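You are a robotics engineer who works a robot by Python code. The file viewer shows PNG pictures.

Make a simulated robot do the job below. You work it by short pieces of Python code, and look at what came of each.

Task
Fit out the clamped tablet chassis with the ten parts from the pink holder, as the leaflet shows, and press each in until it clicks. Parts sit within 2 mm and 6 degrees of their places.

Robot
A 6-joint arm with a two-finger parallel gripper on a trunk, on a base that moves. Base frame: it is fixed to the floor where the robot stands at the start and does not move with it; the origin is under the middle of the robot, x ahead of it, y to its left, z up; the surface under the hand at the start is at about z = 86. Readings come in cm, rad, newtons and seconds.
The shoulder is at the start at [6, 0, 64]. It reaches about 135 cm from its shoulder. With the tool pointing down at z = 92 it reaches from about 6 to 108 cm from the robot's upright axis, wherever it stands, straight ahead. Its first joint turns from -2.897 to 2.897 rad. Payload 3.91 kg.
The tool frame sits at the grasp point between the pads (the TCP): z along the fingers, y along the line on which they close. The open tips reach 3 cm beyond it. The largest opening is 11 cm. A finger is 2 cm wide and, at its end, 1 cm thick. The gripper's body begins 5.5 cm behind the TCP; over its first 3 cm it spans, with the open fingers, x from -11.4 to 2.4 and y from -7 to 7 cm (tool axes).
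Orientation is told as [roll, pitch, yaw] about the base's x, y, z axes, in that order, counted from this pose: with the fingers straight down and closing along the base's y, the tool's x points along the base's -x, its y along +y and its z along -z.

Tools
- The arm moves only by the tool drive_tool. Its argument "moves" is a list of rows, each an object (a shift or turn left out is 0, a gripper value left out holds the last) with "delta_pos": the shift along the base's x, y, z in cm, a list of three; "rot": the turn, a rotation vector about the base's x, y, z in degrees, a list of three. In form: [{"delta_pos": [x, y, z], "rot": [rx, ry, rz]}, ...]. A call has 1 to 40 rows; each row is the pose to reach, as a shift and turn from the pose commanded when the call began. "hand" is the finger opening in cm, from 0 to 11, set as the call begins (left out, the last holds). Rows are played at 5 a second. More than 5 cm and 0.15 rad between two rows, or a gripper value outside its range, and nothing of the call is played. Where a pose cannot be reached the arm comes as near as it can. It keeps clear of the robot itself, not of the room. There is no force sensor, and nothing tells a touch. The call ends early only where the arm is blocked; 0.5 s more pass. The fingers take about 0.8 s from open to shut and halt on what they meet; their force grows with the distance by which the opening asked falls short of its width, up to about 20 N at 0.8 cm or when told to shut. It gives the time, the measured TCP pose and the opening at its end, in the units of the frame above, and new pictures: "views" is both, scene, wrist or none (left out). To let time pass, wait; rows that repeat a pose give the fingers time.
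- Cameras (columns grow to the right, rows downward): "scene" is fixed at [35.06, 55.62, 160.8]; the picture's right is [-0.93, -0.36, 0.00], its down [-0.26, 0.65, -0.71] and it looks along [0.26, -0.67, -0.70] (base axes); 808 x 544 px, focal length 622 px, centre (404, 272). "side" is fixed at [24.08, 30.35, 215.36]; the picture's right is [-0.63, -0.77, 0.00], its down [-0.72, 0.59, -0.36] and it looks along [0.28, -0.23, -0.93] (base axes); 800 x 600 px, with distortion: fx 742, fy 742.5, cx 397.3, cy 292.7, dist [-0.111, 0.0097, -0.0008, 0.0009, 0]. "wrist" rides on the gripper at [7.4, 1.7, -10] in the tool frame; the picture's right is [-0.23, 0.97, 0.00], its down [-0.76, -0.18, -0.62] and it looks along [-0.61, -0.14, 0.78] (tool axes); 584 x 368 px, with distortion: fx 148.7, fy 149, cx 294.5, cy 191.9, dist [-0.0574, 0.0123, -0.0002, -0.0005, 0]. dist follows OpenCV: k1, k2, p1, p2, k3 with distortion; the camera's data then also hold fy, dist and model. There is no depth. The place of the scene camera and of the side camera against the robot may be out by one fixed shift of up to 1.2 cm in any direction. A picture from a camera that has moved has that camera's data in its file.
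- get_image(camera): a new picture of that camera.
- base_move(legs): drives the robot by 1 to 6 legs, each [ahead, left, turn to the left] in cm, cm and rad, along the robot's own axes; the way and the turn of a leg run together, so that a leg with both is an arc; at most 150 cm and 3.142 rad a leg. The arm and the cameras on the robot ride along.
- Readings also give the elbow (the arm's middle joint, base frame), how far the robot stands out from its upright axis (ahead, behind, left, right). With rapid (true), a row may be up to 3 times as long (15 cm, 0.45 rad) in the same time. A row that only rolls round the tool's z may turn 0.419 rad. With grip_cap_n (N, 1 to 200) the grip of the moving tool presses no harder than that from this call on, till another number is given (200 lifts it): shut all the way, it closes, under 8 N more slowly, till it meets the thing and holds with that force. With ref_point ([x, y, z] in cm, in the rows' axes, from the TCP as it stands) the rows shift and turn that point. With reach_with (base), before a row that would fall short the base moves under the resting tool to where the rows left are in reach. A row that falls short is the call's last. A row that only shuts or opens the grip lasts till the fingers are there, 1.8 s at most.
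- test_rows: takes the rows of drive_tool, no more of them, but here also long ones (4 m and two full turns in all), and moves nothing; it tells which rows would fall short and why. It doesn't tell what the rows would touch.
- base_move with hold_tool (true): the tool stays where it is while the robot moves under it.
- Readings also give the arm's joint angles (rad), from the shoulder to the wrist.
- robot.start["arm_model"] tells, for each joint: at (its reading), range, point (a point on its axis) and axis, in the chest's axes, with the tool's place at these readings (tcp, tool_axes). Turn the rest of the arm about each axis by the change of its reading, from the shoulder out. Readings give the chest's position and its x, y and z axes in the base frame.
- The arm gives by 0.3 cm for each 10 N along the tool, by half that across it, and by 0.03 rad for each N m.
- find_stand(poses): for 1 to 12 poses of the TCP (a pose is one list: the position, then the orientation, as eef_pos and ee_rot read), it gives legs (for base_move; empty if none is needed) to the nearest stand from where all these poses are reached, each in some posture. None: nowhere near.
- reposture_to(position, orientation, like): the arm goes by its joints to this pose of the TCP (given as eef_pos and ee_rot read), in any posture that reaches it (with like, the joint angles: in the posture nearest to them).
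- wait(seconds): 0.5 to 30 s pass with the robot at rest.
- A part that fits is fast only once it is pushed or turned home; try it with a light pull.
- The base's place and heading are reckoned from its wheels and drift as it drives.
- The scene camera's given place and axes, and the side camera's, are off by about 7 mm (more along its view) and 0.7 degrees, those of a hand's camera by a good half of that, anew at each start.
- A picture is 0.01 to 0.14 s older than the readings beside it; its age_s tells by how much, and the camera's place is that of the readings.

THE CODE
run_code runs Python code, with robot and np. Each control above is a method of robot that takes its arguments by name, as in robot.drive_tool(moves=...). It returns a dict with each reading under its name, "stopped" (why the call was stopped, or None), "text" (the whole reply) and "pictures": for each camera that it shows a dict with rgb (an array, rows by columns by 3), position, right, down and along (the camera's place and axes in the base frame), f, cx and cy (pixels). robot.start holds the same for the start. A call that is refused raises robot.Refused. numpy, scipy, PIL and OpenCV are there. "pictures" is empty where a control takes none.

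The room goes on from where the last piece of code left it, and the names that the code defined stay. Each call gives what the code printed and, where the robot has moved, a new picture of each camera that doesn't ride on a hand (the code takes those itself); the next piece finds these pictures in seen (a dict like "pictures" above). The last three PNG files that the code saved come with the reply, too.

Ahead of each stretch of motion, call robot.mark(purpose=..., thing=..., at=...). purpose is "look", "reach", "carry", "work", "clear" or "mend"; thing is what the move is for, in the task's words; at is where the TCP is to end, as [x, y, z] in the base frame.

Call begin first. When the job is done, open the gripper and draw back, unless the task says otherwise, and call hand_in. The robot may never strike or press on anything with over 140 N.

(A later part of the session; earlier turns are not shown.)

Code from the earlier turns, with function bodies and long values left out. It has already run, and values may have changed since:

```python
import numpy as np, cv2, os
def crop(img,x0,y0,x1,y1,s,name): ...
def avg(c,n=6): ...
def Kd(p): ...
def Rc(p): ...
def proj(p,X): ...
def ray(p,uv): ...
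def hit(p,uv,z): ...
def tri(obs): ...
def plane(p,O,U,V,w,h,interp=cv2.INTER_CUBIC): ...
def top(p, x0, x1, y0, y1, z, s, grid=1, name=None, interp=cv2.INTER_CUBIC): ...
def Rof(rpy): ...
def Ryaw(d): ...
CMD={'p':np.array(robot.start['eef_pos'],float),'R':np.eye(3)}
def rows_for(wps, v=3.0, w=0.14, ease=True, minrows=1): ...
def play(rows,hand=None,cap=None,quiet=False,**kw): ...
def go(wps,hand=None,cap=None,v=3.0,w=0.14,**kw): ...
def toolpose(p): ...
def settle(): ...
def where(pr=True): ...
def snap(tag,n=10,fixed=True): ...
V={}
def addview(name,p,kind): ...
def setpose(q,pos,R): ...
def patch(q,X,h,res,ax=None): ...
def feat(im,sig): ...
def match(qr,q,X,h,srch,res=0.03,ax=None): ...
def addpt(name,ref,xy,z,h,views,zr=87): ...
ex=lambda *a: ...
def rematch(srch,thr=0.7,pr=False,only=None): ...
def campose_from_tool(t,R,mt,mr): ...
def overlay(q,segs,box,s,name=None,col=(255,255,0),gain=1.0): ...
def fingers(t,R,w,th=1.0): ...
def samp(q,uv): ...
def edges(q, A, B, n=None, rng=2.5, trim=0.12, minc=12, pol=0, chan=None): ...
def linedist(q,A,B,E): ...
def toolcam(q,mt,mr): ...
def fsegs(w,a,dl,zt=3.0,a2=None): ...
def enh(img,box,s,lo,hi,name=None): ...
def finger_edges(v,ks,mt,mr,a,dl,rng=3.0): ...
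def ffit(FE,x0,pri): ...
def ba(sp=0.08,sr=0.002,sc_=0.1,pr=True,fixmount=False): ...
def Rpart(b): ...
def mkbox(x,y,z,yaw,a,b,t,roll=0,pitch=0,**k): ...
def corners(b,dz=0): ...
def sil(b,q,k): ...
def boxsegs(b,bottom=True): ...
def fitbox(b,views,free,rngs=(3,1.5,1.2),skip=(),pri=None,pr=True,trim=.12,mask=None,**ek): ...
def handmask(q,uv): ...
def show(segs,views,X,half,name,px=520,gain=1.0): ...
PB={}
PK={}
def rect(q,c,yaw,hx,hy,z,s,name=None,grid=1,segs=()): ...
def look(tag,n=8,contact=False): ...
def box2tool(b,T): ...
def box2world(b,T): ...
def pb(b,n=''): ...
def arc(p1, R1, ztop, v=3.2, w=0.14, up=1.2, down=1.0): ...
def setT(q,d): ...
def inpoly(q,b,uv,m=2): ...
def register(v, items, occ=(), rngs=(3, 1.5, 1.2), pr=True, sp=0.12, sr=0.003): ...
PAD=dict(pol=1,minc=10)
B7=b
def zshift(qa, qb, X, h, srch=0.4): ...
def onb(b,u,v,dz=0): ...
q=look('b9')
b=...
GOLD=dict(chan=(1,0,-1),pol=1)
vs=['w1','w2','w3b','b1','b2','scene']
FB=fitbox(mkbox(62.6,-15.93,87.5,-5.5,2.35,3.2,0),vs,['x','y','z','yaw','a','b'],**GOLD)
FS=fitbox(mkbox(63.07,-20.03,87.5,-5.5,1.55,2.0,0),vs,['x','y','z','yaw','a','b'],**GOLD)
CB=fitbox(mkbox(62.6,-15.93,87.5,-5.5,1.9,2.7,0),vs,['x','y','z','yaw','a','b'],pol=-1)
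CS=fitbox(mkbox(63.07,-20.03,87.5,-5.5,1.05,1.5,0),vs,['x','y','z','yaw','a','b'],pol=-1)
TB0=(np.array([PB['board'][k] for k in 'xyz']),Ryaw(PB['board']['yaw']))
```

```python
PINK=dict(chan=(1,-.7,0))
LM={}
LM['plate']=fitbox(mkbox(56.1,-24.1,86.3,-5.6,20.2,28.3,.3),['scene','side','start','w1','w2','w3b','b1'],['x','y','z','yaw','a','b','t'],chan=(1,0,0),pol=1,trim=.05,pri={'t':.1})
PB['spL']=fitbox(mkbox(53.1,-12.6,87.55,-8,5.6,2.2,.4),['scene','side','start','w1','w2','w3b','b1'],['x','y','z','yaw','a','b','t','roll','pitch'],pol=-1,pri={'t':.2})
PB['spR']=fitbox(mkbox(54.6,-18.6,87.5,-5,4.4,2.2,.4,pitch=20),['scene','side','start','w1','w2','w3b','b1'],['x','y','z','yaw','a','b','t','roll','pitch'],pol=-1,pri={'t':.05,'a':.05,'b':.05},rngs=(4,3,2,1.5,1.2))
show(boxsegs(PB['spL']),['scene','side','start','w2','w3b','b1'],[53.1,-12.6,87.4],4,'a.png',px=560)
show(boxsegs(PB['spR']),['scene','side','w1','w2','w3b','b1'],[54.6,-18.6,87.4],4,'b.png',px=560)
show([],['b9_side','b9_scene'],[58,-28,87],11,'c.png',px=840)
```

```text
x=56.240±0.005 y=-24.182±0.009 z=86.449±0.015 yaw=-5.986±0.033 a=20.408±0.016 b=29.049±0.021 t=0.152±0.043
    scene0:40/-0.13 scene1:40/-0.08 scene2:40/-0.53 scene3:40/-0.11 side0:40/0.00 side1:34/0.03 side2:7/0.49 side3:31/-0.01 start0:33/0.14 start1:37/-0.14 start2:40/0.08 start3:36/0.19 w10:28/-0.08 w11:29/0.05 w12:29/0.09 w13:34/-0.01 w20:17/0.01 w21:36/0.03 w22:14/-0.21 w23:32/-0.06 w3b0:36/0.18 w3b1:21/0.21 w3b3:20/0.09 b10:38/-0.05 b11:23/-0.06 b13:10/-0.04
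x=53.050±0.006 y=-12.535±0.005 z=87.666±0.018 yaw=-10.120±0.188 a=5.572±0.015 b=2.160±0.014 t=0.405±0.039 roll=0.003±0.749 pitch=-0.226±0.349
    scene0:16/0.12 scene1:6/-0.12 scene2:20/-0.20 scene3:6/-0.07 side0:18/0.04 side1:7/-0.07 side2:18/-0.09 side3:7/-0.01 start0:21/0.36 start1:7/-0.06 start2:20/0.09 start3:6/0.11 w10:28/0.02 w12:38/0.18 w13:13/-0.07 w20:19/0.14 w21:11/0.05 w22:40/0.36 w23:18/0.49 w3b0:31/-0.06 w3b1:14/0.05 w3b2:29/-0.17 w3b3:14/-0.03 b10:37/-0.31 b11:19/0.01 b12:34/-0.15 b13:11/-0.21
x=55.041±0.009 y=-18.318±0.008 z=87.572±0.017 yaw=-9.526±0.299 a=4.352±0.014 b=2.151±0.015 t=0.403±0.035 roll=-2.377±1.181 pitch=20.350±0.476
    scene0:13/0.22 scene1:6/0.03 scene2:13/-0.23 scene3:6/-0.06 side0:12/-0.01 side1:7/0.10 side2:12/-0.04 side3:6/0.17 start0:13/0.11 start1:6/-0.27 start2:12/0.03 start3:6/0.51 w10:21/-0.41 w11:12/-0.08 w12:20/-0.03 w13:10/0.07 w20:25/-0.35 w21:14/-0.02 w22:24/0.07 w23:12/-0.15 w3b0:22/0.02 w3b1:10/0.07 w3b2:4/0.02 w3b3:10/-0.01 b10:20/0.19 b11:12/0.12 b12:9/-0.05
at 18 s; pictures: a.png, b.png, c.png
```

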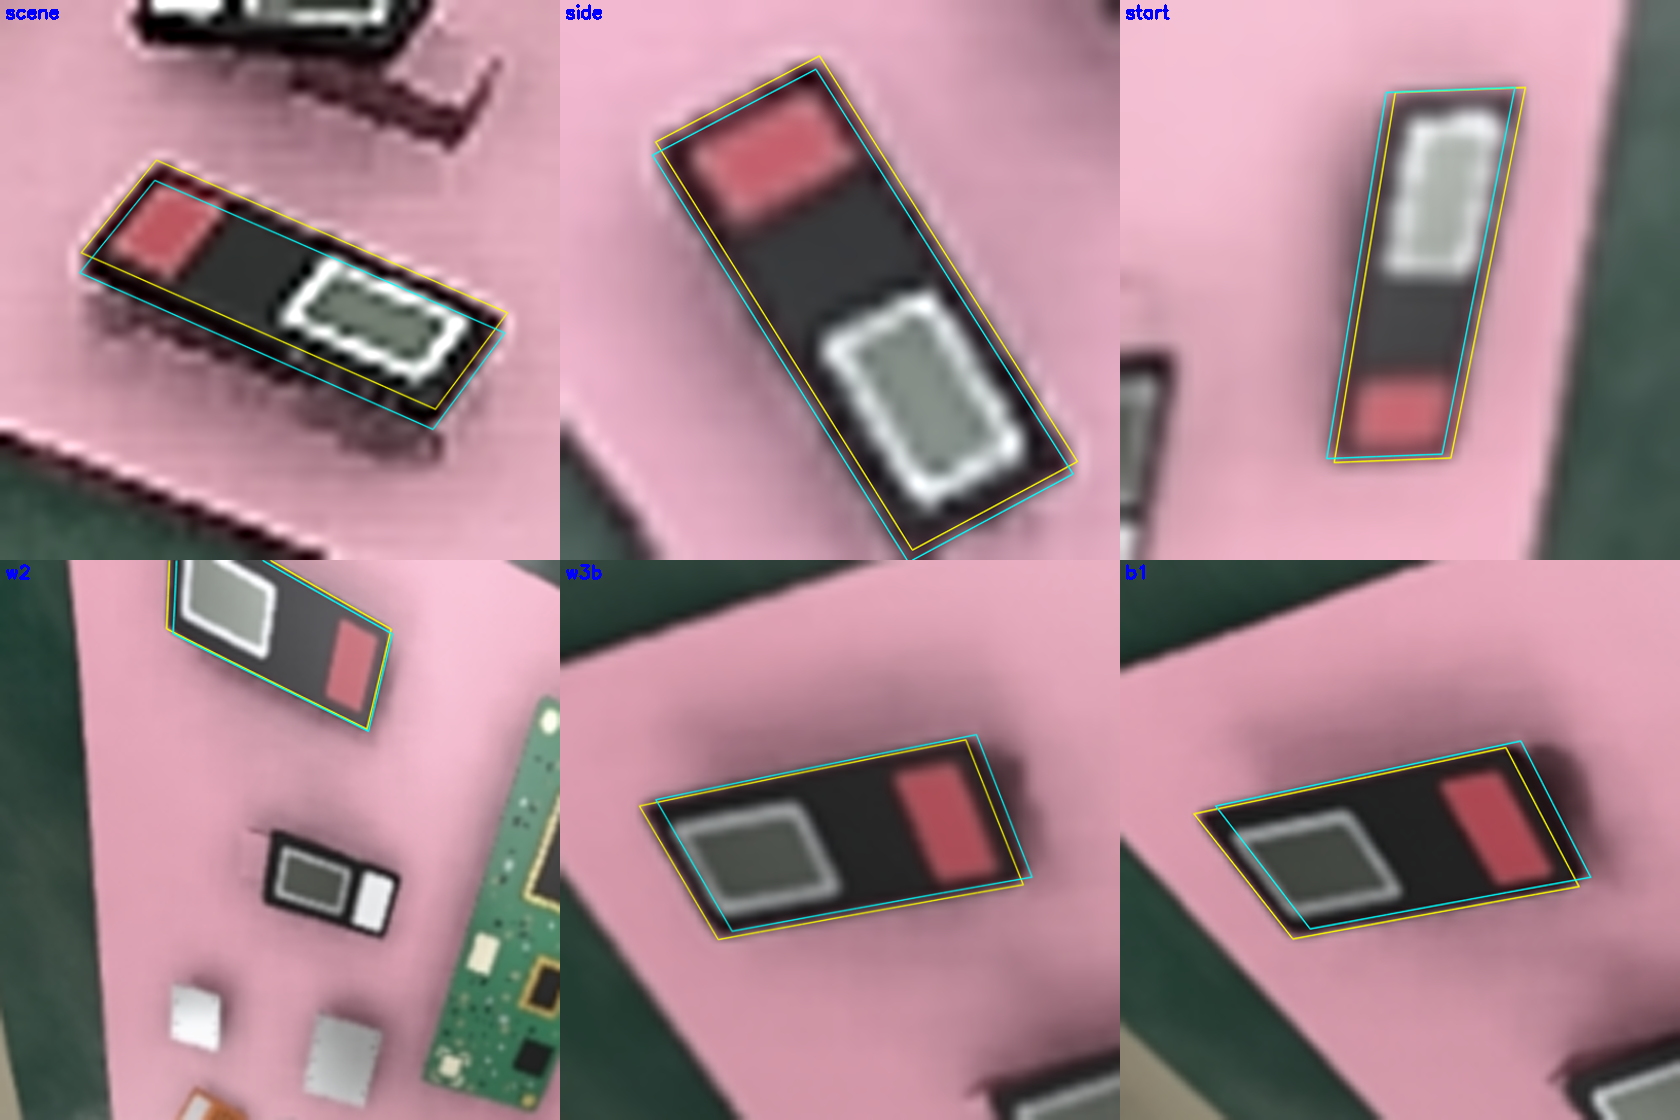

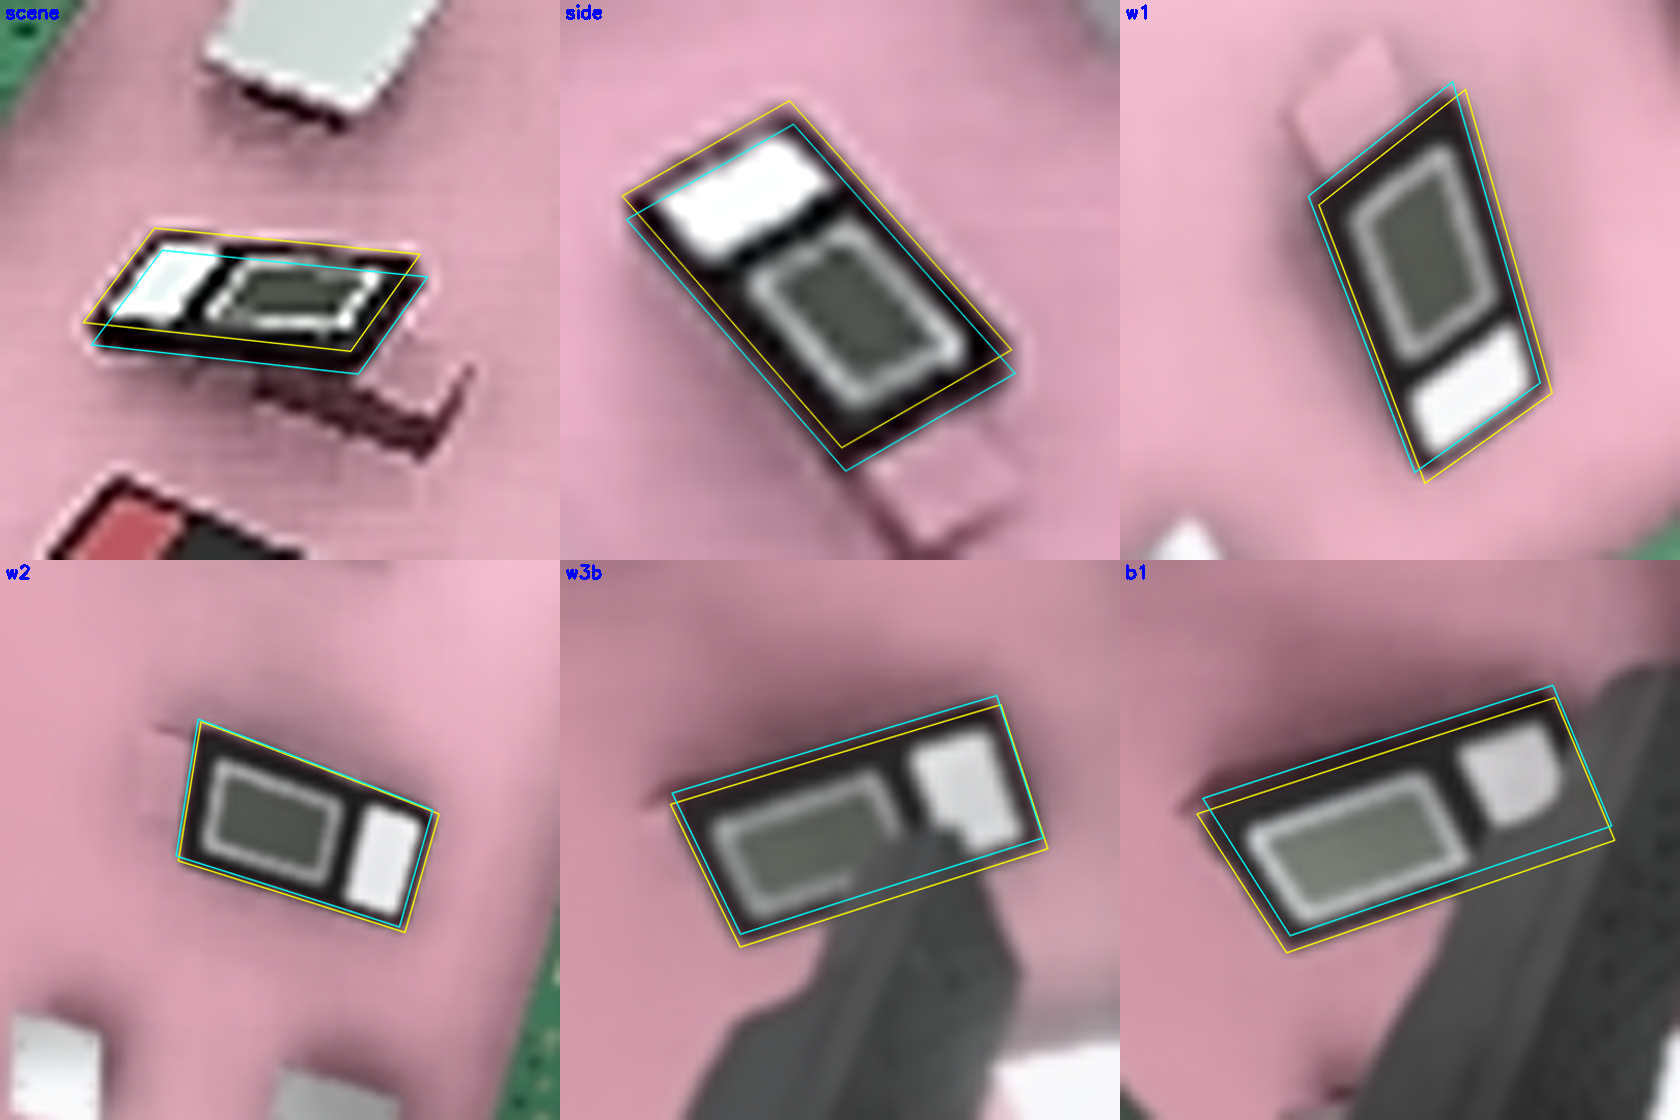

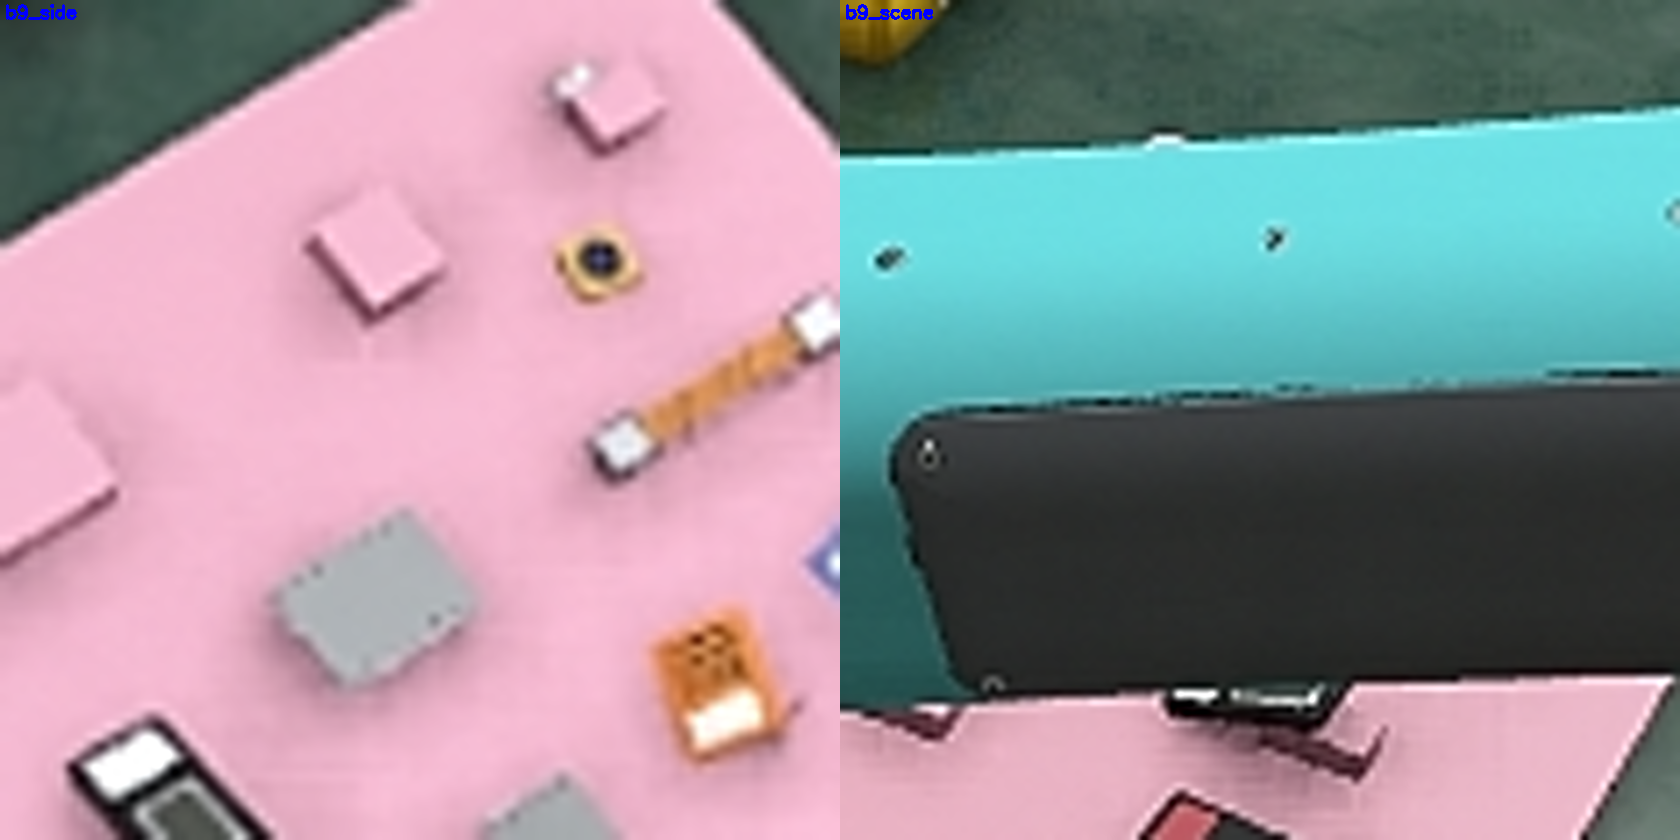

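```python
robot.mark(purpose='reach',thing='large shield',at=[55.85,-24.49,90.2])
play(arc([55.85,-24.49,91.3],Ryaw(-95.85),94.0,v=3.8),hand=3.6)
q=look('s1')
DK=dict(pol=-1,trim=.12); PL=dict(chan=(1,0,0),pol=1,trim=.05)
register('s1',[('plate',LM['plate'],PL),('spL',PB['spL'],DK),('spR',PB['spR'],DK)])
SH=dict(chan=(-1,1,0),pol=1,minc=8)
PB['shB']=fitbox(dict(PB['shB'],t=.2,z=87.42),['scene','side','w1','w2','s1'],['x','y','z','yaw','a','b','t'],pri={'t':.1},**SH)
pb(box2tool(PB['shB'],q['T']),'hand')
show(boxsegs(PB['shB']),['s1','s1_scene'],[55.8,-24.5,87.4],4,'a.png',px=840)
crop(q['rgb'],0,0,584,368,3,'b.png')
```

```text
t 21.8 pos [55.8, -24.52, 91.58] err [-0.05 -0.03  0.28] rerr [-0.001  0.004 -0.001] w 3.58 stop None
settled [ 55.827 -24.589  91.367] err [-0.023 -0.099  0.067] rerr [ 0.0006  0.0033 -0.0016]
s1 T [ 55.852 -24.609  91.404] d [ 0.025 -0.02   0.037] [-0.0001 -0.0002  0.0013] vs cmd [ 0.002 -0.119  0.104] [ 0.0005  0.0031 -0.0004] sd [0.019 0.013 0.02 ]
    plate1:29/-0.09 plate3:26/-0.02 spL1:28/0.08 spL3:6/0.32 spR0:37/0.09 spR1:21/0.09 spR2:33/0.11 spR3:19/-0.20
x=55.850±0.006 y=-24.489±0.011 z=87.320±0.030 yaw=-5.831±0.355 a=2.629±0.014 b=3.421±0.022 t=0.025±0.049
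    scene0:9/-0.35 scene1:8/-0.05 scene2:9/-0.11 scene3:8/-0.01 side0:8/0.11 side1:10/0.05 side2:8/-0.05 side3:10/0.02 w10:11/0.08 w11:15/0.01 w12:10/-0.02 w13:14/-0.06 w20:12/-0.05 w21:14/0.12 w22:11/0.22 w23:14/0.07 s10:17/-0.01 s11:19/-0.11 s12:15/-0.13 s13:20/-0.04
hand x=-0.119 y=-0.002 z=-4.084 yaw=90.040 roll=-0.009 pitch=-0.180 a=2.629 b=3.421 t=0.025
at 22 s; pictures: scene, side, a.png, b.png
```

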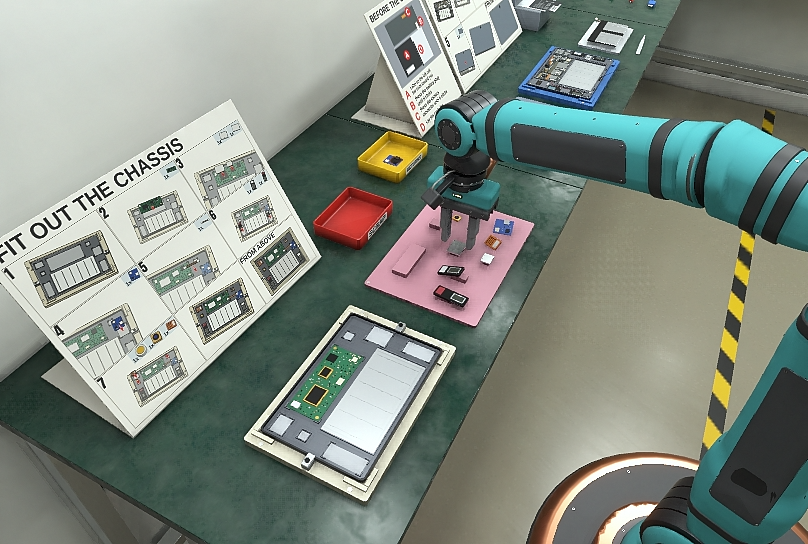

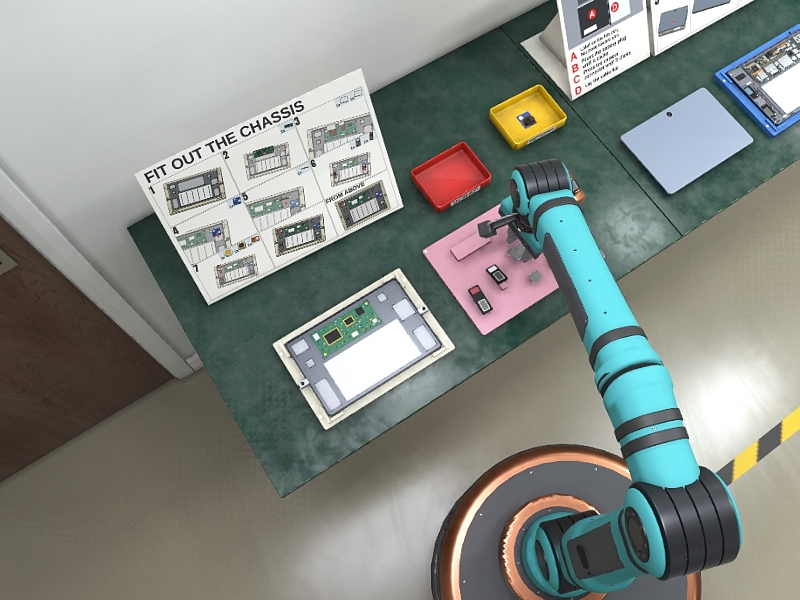

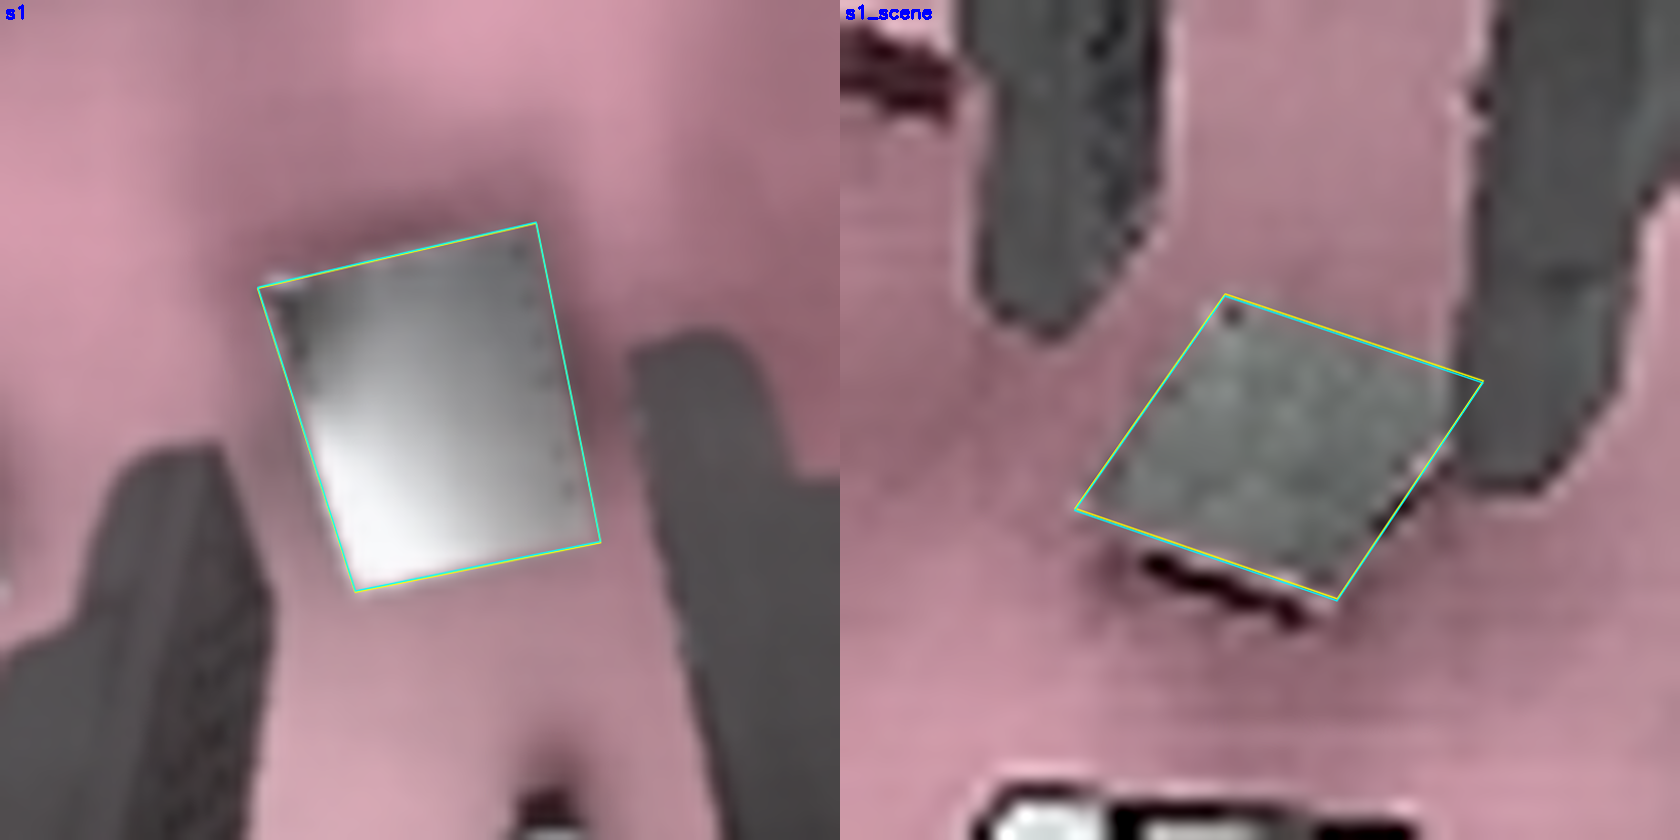

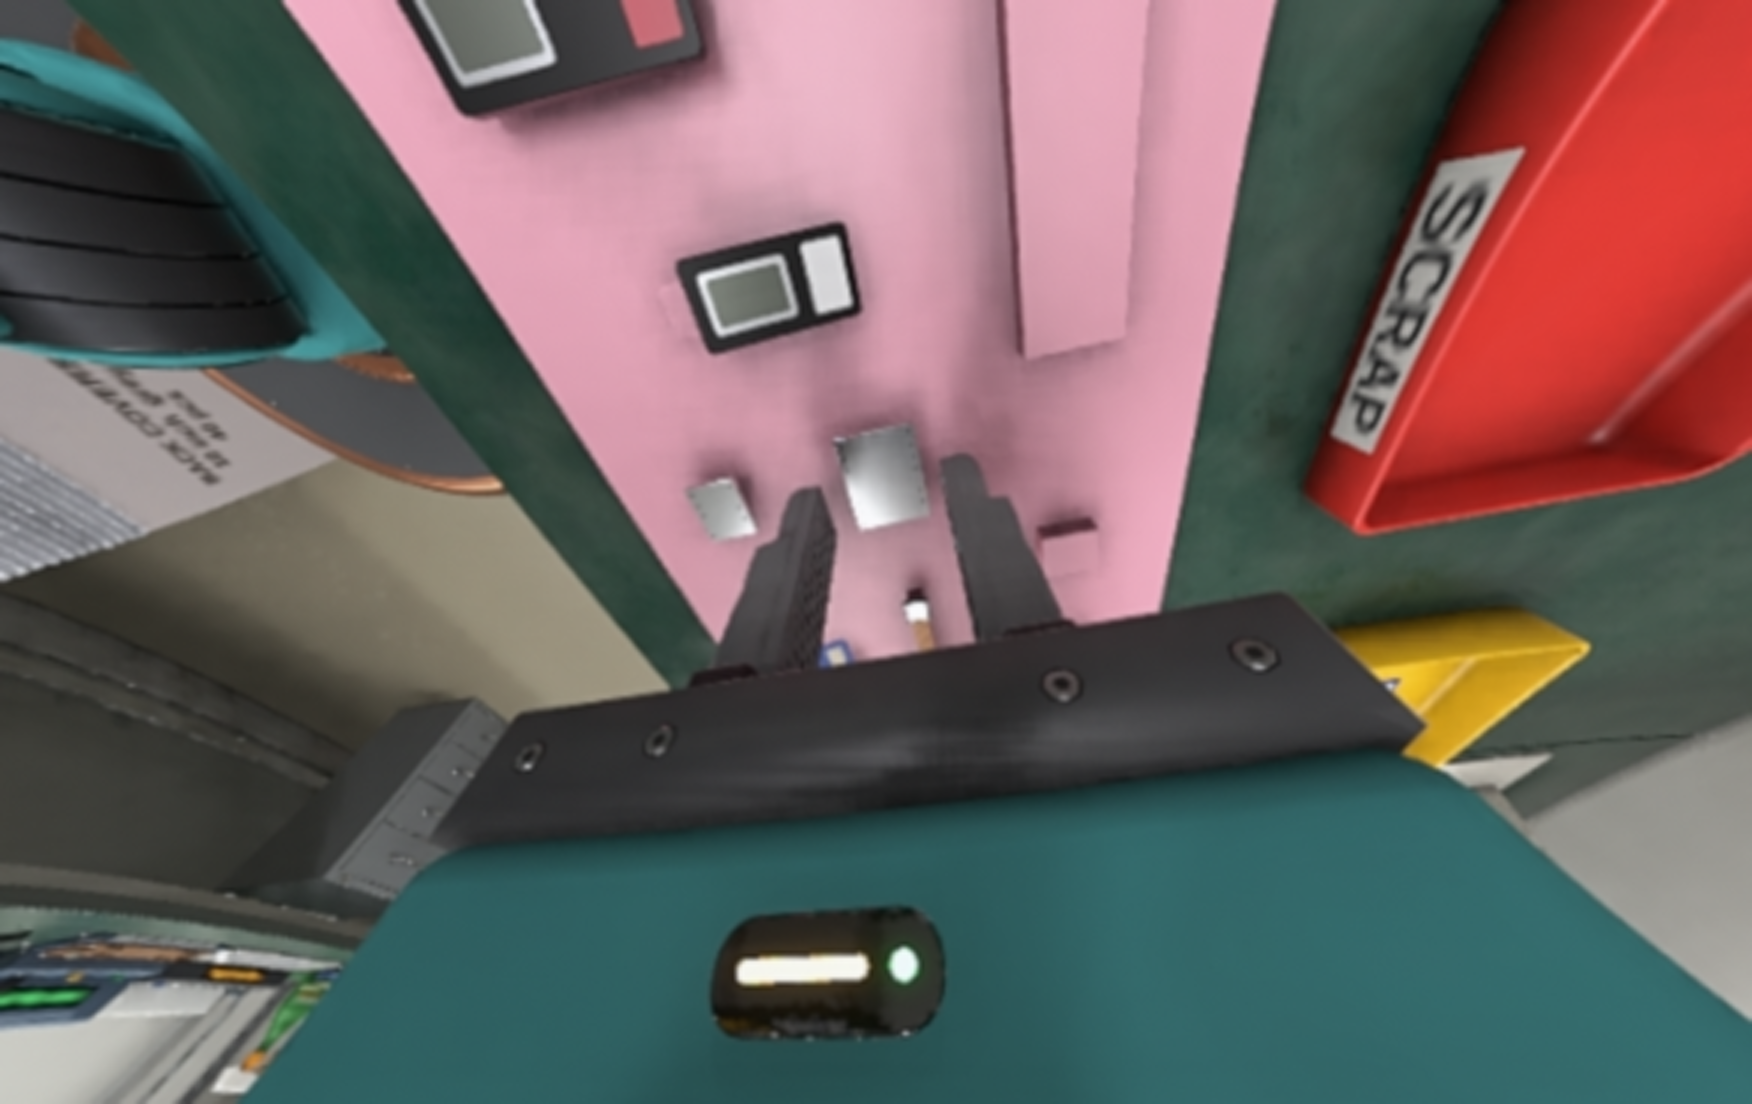

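```python
PB['shB']['t']=0
def reg_holder(v,skip=(),pr=True,occ=()):
    it=[('plate',LM['plate'],PL)]+[(n,PB[n],DK) for n in('spL','spR') if n not in skip and n in PB]+[(n,LM[n],LMK[n]) for n in LMK if n not in skip]
    return register(v,it,pr=pr,occ=occ)
LMK={}
go([([55.86,-24.44,90.45],Ryaw(-95.85)),([55.86,-24.44,90.0],Ryaw(-95.85))])
q=look('s2'); reg_holder('s2')
b=fitbox(PB['shB'],['s2'],['x','y','z','yaw'],pri={'z':.03},**SH); pb(box2tool(b,q['T']),'hand')
```

```text
t 22.7 pos [55.84, -24.44, 90.17] err [-0.02  0.    0.17] rerr [-0.001  0.004 -0.001] w 3.58 stop None
settled [ 55.799 -24.653  90.296] err [-0.061 -0.213  0.296] rerr [-0.0019  0.0039 -0.0019]
s2 T [ 55.947 -24.549  90.143] d [ 0.149  0.105 -0.154] [-0.002   0.0009  0.0051] vs cmd [ 0.087 -0.109  0.143] [-0.0039  0.0048  0.0031] sd [0.018 0.013 0.02 ]
    plate1:28/-0.22 plate3:23/-0.06 spL1:20/-0.07 spL2:12/-1.15 spR0:40/-0.56 spR1:23/0.12 spR2:36/0.63 spR3:21/-0.19
x=55.881±0.010 y=-24.513±0.016 z=87.315±0.027 yaw=-5.917±0.431
    s20:18/0.08 s21:5/-0.10 s22:16/0.09 s23:12/-0.19
hand x=-0.041 y=-0.057 z=-2.828 yaw=89.753 roll=0.253 pitch=-0.251 a=2.629 b=3.421 t=0.000
at 23 s; pictures: scene, side
```

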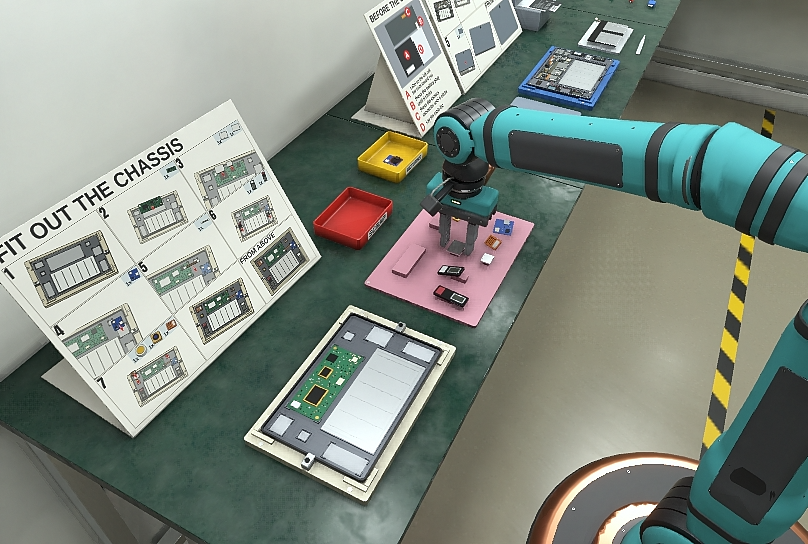

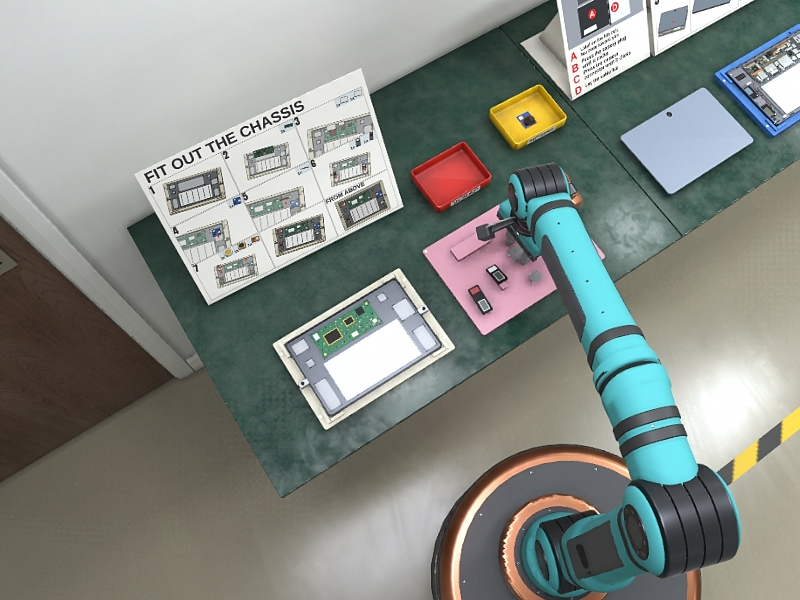

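```python
for nm,X,h in [('red',(55.07,-12.89,87.6),1.0),('grilleL',(51.5,-12.3,87.6),1.2),('spR',(55,-18.3,87.6),1.6),('shS',(50.06,-23.7,87.33),1.5),('sim',(50,-28.8,87.3),1.4),('blue',(49.5,-33.5,87),1.6),('scr1',(67.27,-11.24,86.4),.9)]:
    out=[]
    for v in ['b1_scene','s1_scene','s2_scene']:
        uv,c=match(V['scene'],V[v],np.array(X),h,.5,res=.02)
        out.append(None if uv is None else ((hit(V['scene'],uv,X[2])[0]-X)[:2].round(3).tolist(),round(float(c),2)))
    print(nm,out)
show(boxsegs(PB['spR'])+boxsegs(PB['spL']),['s1','s2'],[54,-16,87.4],5,'a.png',px=840)
```

```text
red [([0.005, -0.003], 1.0), ([0.001, 0.002], 1.0), ([0.001, 0.002], 1.0)]
grilleL [([-0.002, -0.004], 0.99), ([0.002, 0.004], 0.98), ([0.002, 0.004], 0.98)]
spR [([-0.001, 0.002], 0.99), ([0.002, 0.0], 0.99), ([0.0, 0.001], 0.99)]
shS [([-0.0, 0.002], 1.0), ([-0.006, 0.011], 0.98), ([-0.008, 0.016], 0.97)]
sim [([0.0, 0.002], 0.99), ([0.004, -0.003], 0.98), ([0.004, -0.004], 0.97)]
blue [([-0.003, -0.003], 0.99), ([-0.001, 0.005], 0.99), ([-0.002, 0.004], 0.99)]
scr1 [([-0.005, 0.007], 0.99), ([-0.002, 0.001], 1.0), ([-0.004, 0.001], 1.0)]
at 23 s; pictures: a.png
```

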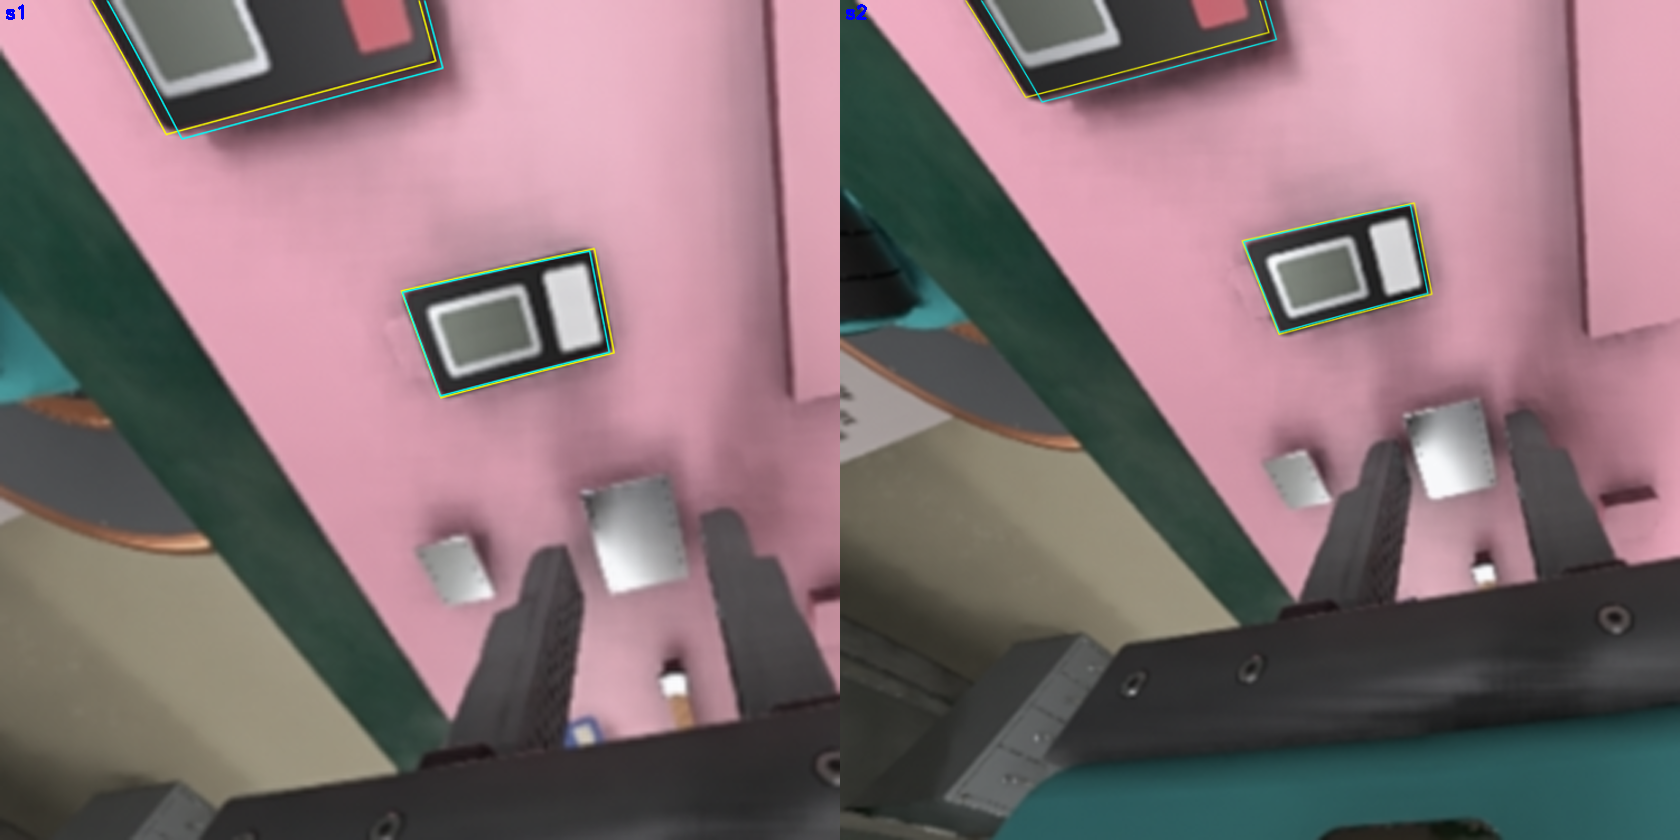

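```python
play([(CMD['p'],CMD['R'])],hand=0,cap=12)
q=look('s3'); reg_holder('s3',skip=['spL'])
b=fitbox(PB['shB'],['s3'],['x','y','z','yaw'],pri={'z':.03},**SH); HB=box2tool(b,q['T']); pb(HB,'hand')
show(boxsegs(b),['s3','s3_scene'],[55.8,-24.5,87.4],4,'a.png',px=840)
# board and frames in their new place, from the free view
PB['board']=fitbox(dict(B7,z=87.48,roll=0,pitch=0),['s3_scene','s3_side','b9','b81'],['x','y','z','yaw','roll'],pri={'roll':.3},chan=(-1,1.5,-.5),minc=6)
TB=(np.array([PB['board'][k] for k in 'xyz']),Ryaw(PB['board']['yaw']))
for n,x in(('fB',FB),('fS',FS),('cB',CB),('cS',CS)):
    x=box2world(box2tool(x,TB0),TB); pb(x,n+' expected')
    PK[n]=fitbox(x,['s3_scene','s3_side','b9','b81'],['x','y','z'],**(GOLD if n[0]=='f' else dict(pol=-1)))
```

```text
t 23.7 pos [55.89, -24.42, 90.19] err [0.03 0.02 0.19] rerr [ 0.001  0.004 -0.   ] w 2.55 stop None
settled [ 55.879 -24.498  90.348] err [ 0.019 -0.058  0.348] rerr [-0.0003  0.005  -0.0018]
s3 T [ 55.978 -24.508  90.183] d [ 0.099 -0.01  -0.164] [ 0.0011  0.001  -0.0004] vs cmd [ 0.118 -0.068  0.183] [ 0.0008  0.006  -0.0023] sd [0.018 0.01  0.018]
    plate1:31/-0.02 plate3:24/0.00 spR0:40/0.12 spR1:23/0.14 spR2:36/0.16 spR3:21/0.00
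x=55.923±0.025 y=-24.515±0.016 z=87.331±0.028 yaw=-7.520±0.940
    s30:18/0.07 s31:2/-0.00 s32:16/0.31
hand x=0.013 y=-0.037 z=-2.853 yaw=88.462 roll=-0.000 pitch=-0.346 a=2.629 b=3.421 t=0.000
x=64.221±0.008 y=10.200±0.006 z=87.425±0.022 yaw=-5.753±0.139 roll=0.397±0.181
    s3_scene0:22/-0.27 s3_scene1:40/-0.46 s3_scene2:20/0.34 s3_scene3:40/0.35 s3_side0:17/0.04 s3_side1:40/-0.17 s3_side2:17/0.15 s3_side3:40/0.20 b90:38/0.04 b91:40/0.03 b92:19/-0.18 b93:24/-0.09 b810:40/-0.06 b811:22/-0.08 b812:13/-0.38 b813:12/-0.14
fB expected x=64.487 y=12.989 z=87.563 yaw=-5.851 roll=0.000 pitch=0.000 a=2.414 b=3.225 t=0.000
x=64.499±0.005 y=13.015±0.008 z=87.579±0.023
    s3_scene0:10/-0.11 s3_scene1:13/-0.02 s3_scene2:10/0.34 s3_scene3:13/0.56 s3_side0:8/0.13 s3_side1:11/0.19 s3_side2:8/0.38 s3_side3:11/0.57 b90:16/-0.08 b91:22/-0.07 b92:14/-0.14 b93:22/-0.03 b810:18/0.07 b811:22/-0.09 b812:16/0.02 b813:23/-0.13
fS expected x=64.980 y=8.908 z=87.562 yaw=-5.589 roll=0.000 pitch=0.000 a=1.650 b=2.077 t=0.000
x=64.988±0.007 y=8.952±0.016 z=87.594±0.028
    s3_scene0:6/-0.41 s3_scene1:8/-0.06 s3_scene2:6/0.18 s3_scene3:8/0.33 s3_side0:5/-0.07 s3_side1:7/0.06 s3_side2:5/0.24 s3_side3:7/0.37 b90:9/0.01 b91:10/0.01 b92:6/0.01 b93:3/-0.18 b810:9/0.13 b811:10/0.01 b812:9/-0.05
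cB expected x=64.495 y=13.005 z=87.623 yaw=-5.783 roll=0.000 pitch=0.000 a=1.876 b=2.684 t=0.000
x=64.511±0.005 y=13.037±0.008 z=87.673±0.023
    s3_scene0:8/-0.21 s3_scene1:11/-0.02 s3_scene2:7/0.24 s3_scene3:11/0.21 s3_side0:6/-0.34 s3_side1:9/-0.10 s3_side2:6/0.09 s3_side3:9/0.02 b90:13/-0.06 b91:18/-0.08 b92:11/-0.11 b93:19/-0.10 b810:14/-0.01 b811:19/-0.00 b812:12/-0.15 b813:19/-0.02
cS expected x=64.988 y=8.922 z=87.606 yaw=-5.730 roll=0.000 pitch=0.000 a=1.062 b=1.451 t=0.000
x=64.989±0.006 y=8.987±0.019 z=87.662±0.032
    s3_scene0:4/-0.38 s3_scene1:5/-0.01 s3_scene2:4/0.46 s3_scene3:5/0.37 s3_side0:3/-0.42 s3_side1:5/-0.24 s3_side2:3/0.44 s3_side3:4/0.11 b90:6/-0.08 b91:7/0.00 b92:3/-0.04 b93:2/0.06 b810:6/0.07 b811:7/0.04 b812:6/-0.14 b813:7/-0.08
at 24 s; pictures: scene, side, a.png
```

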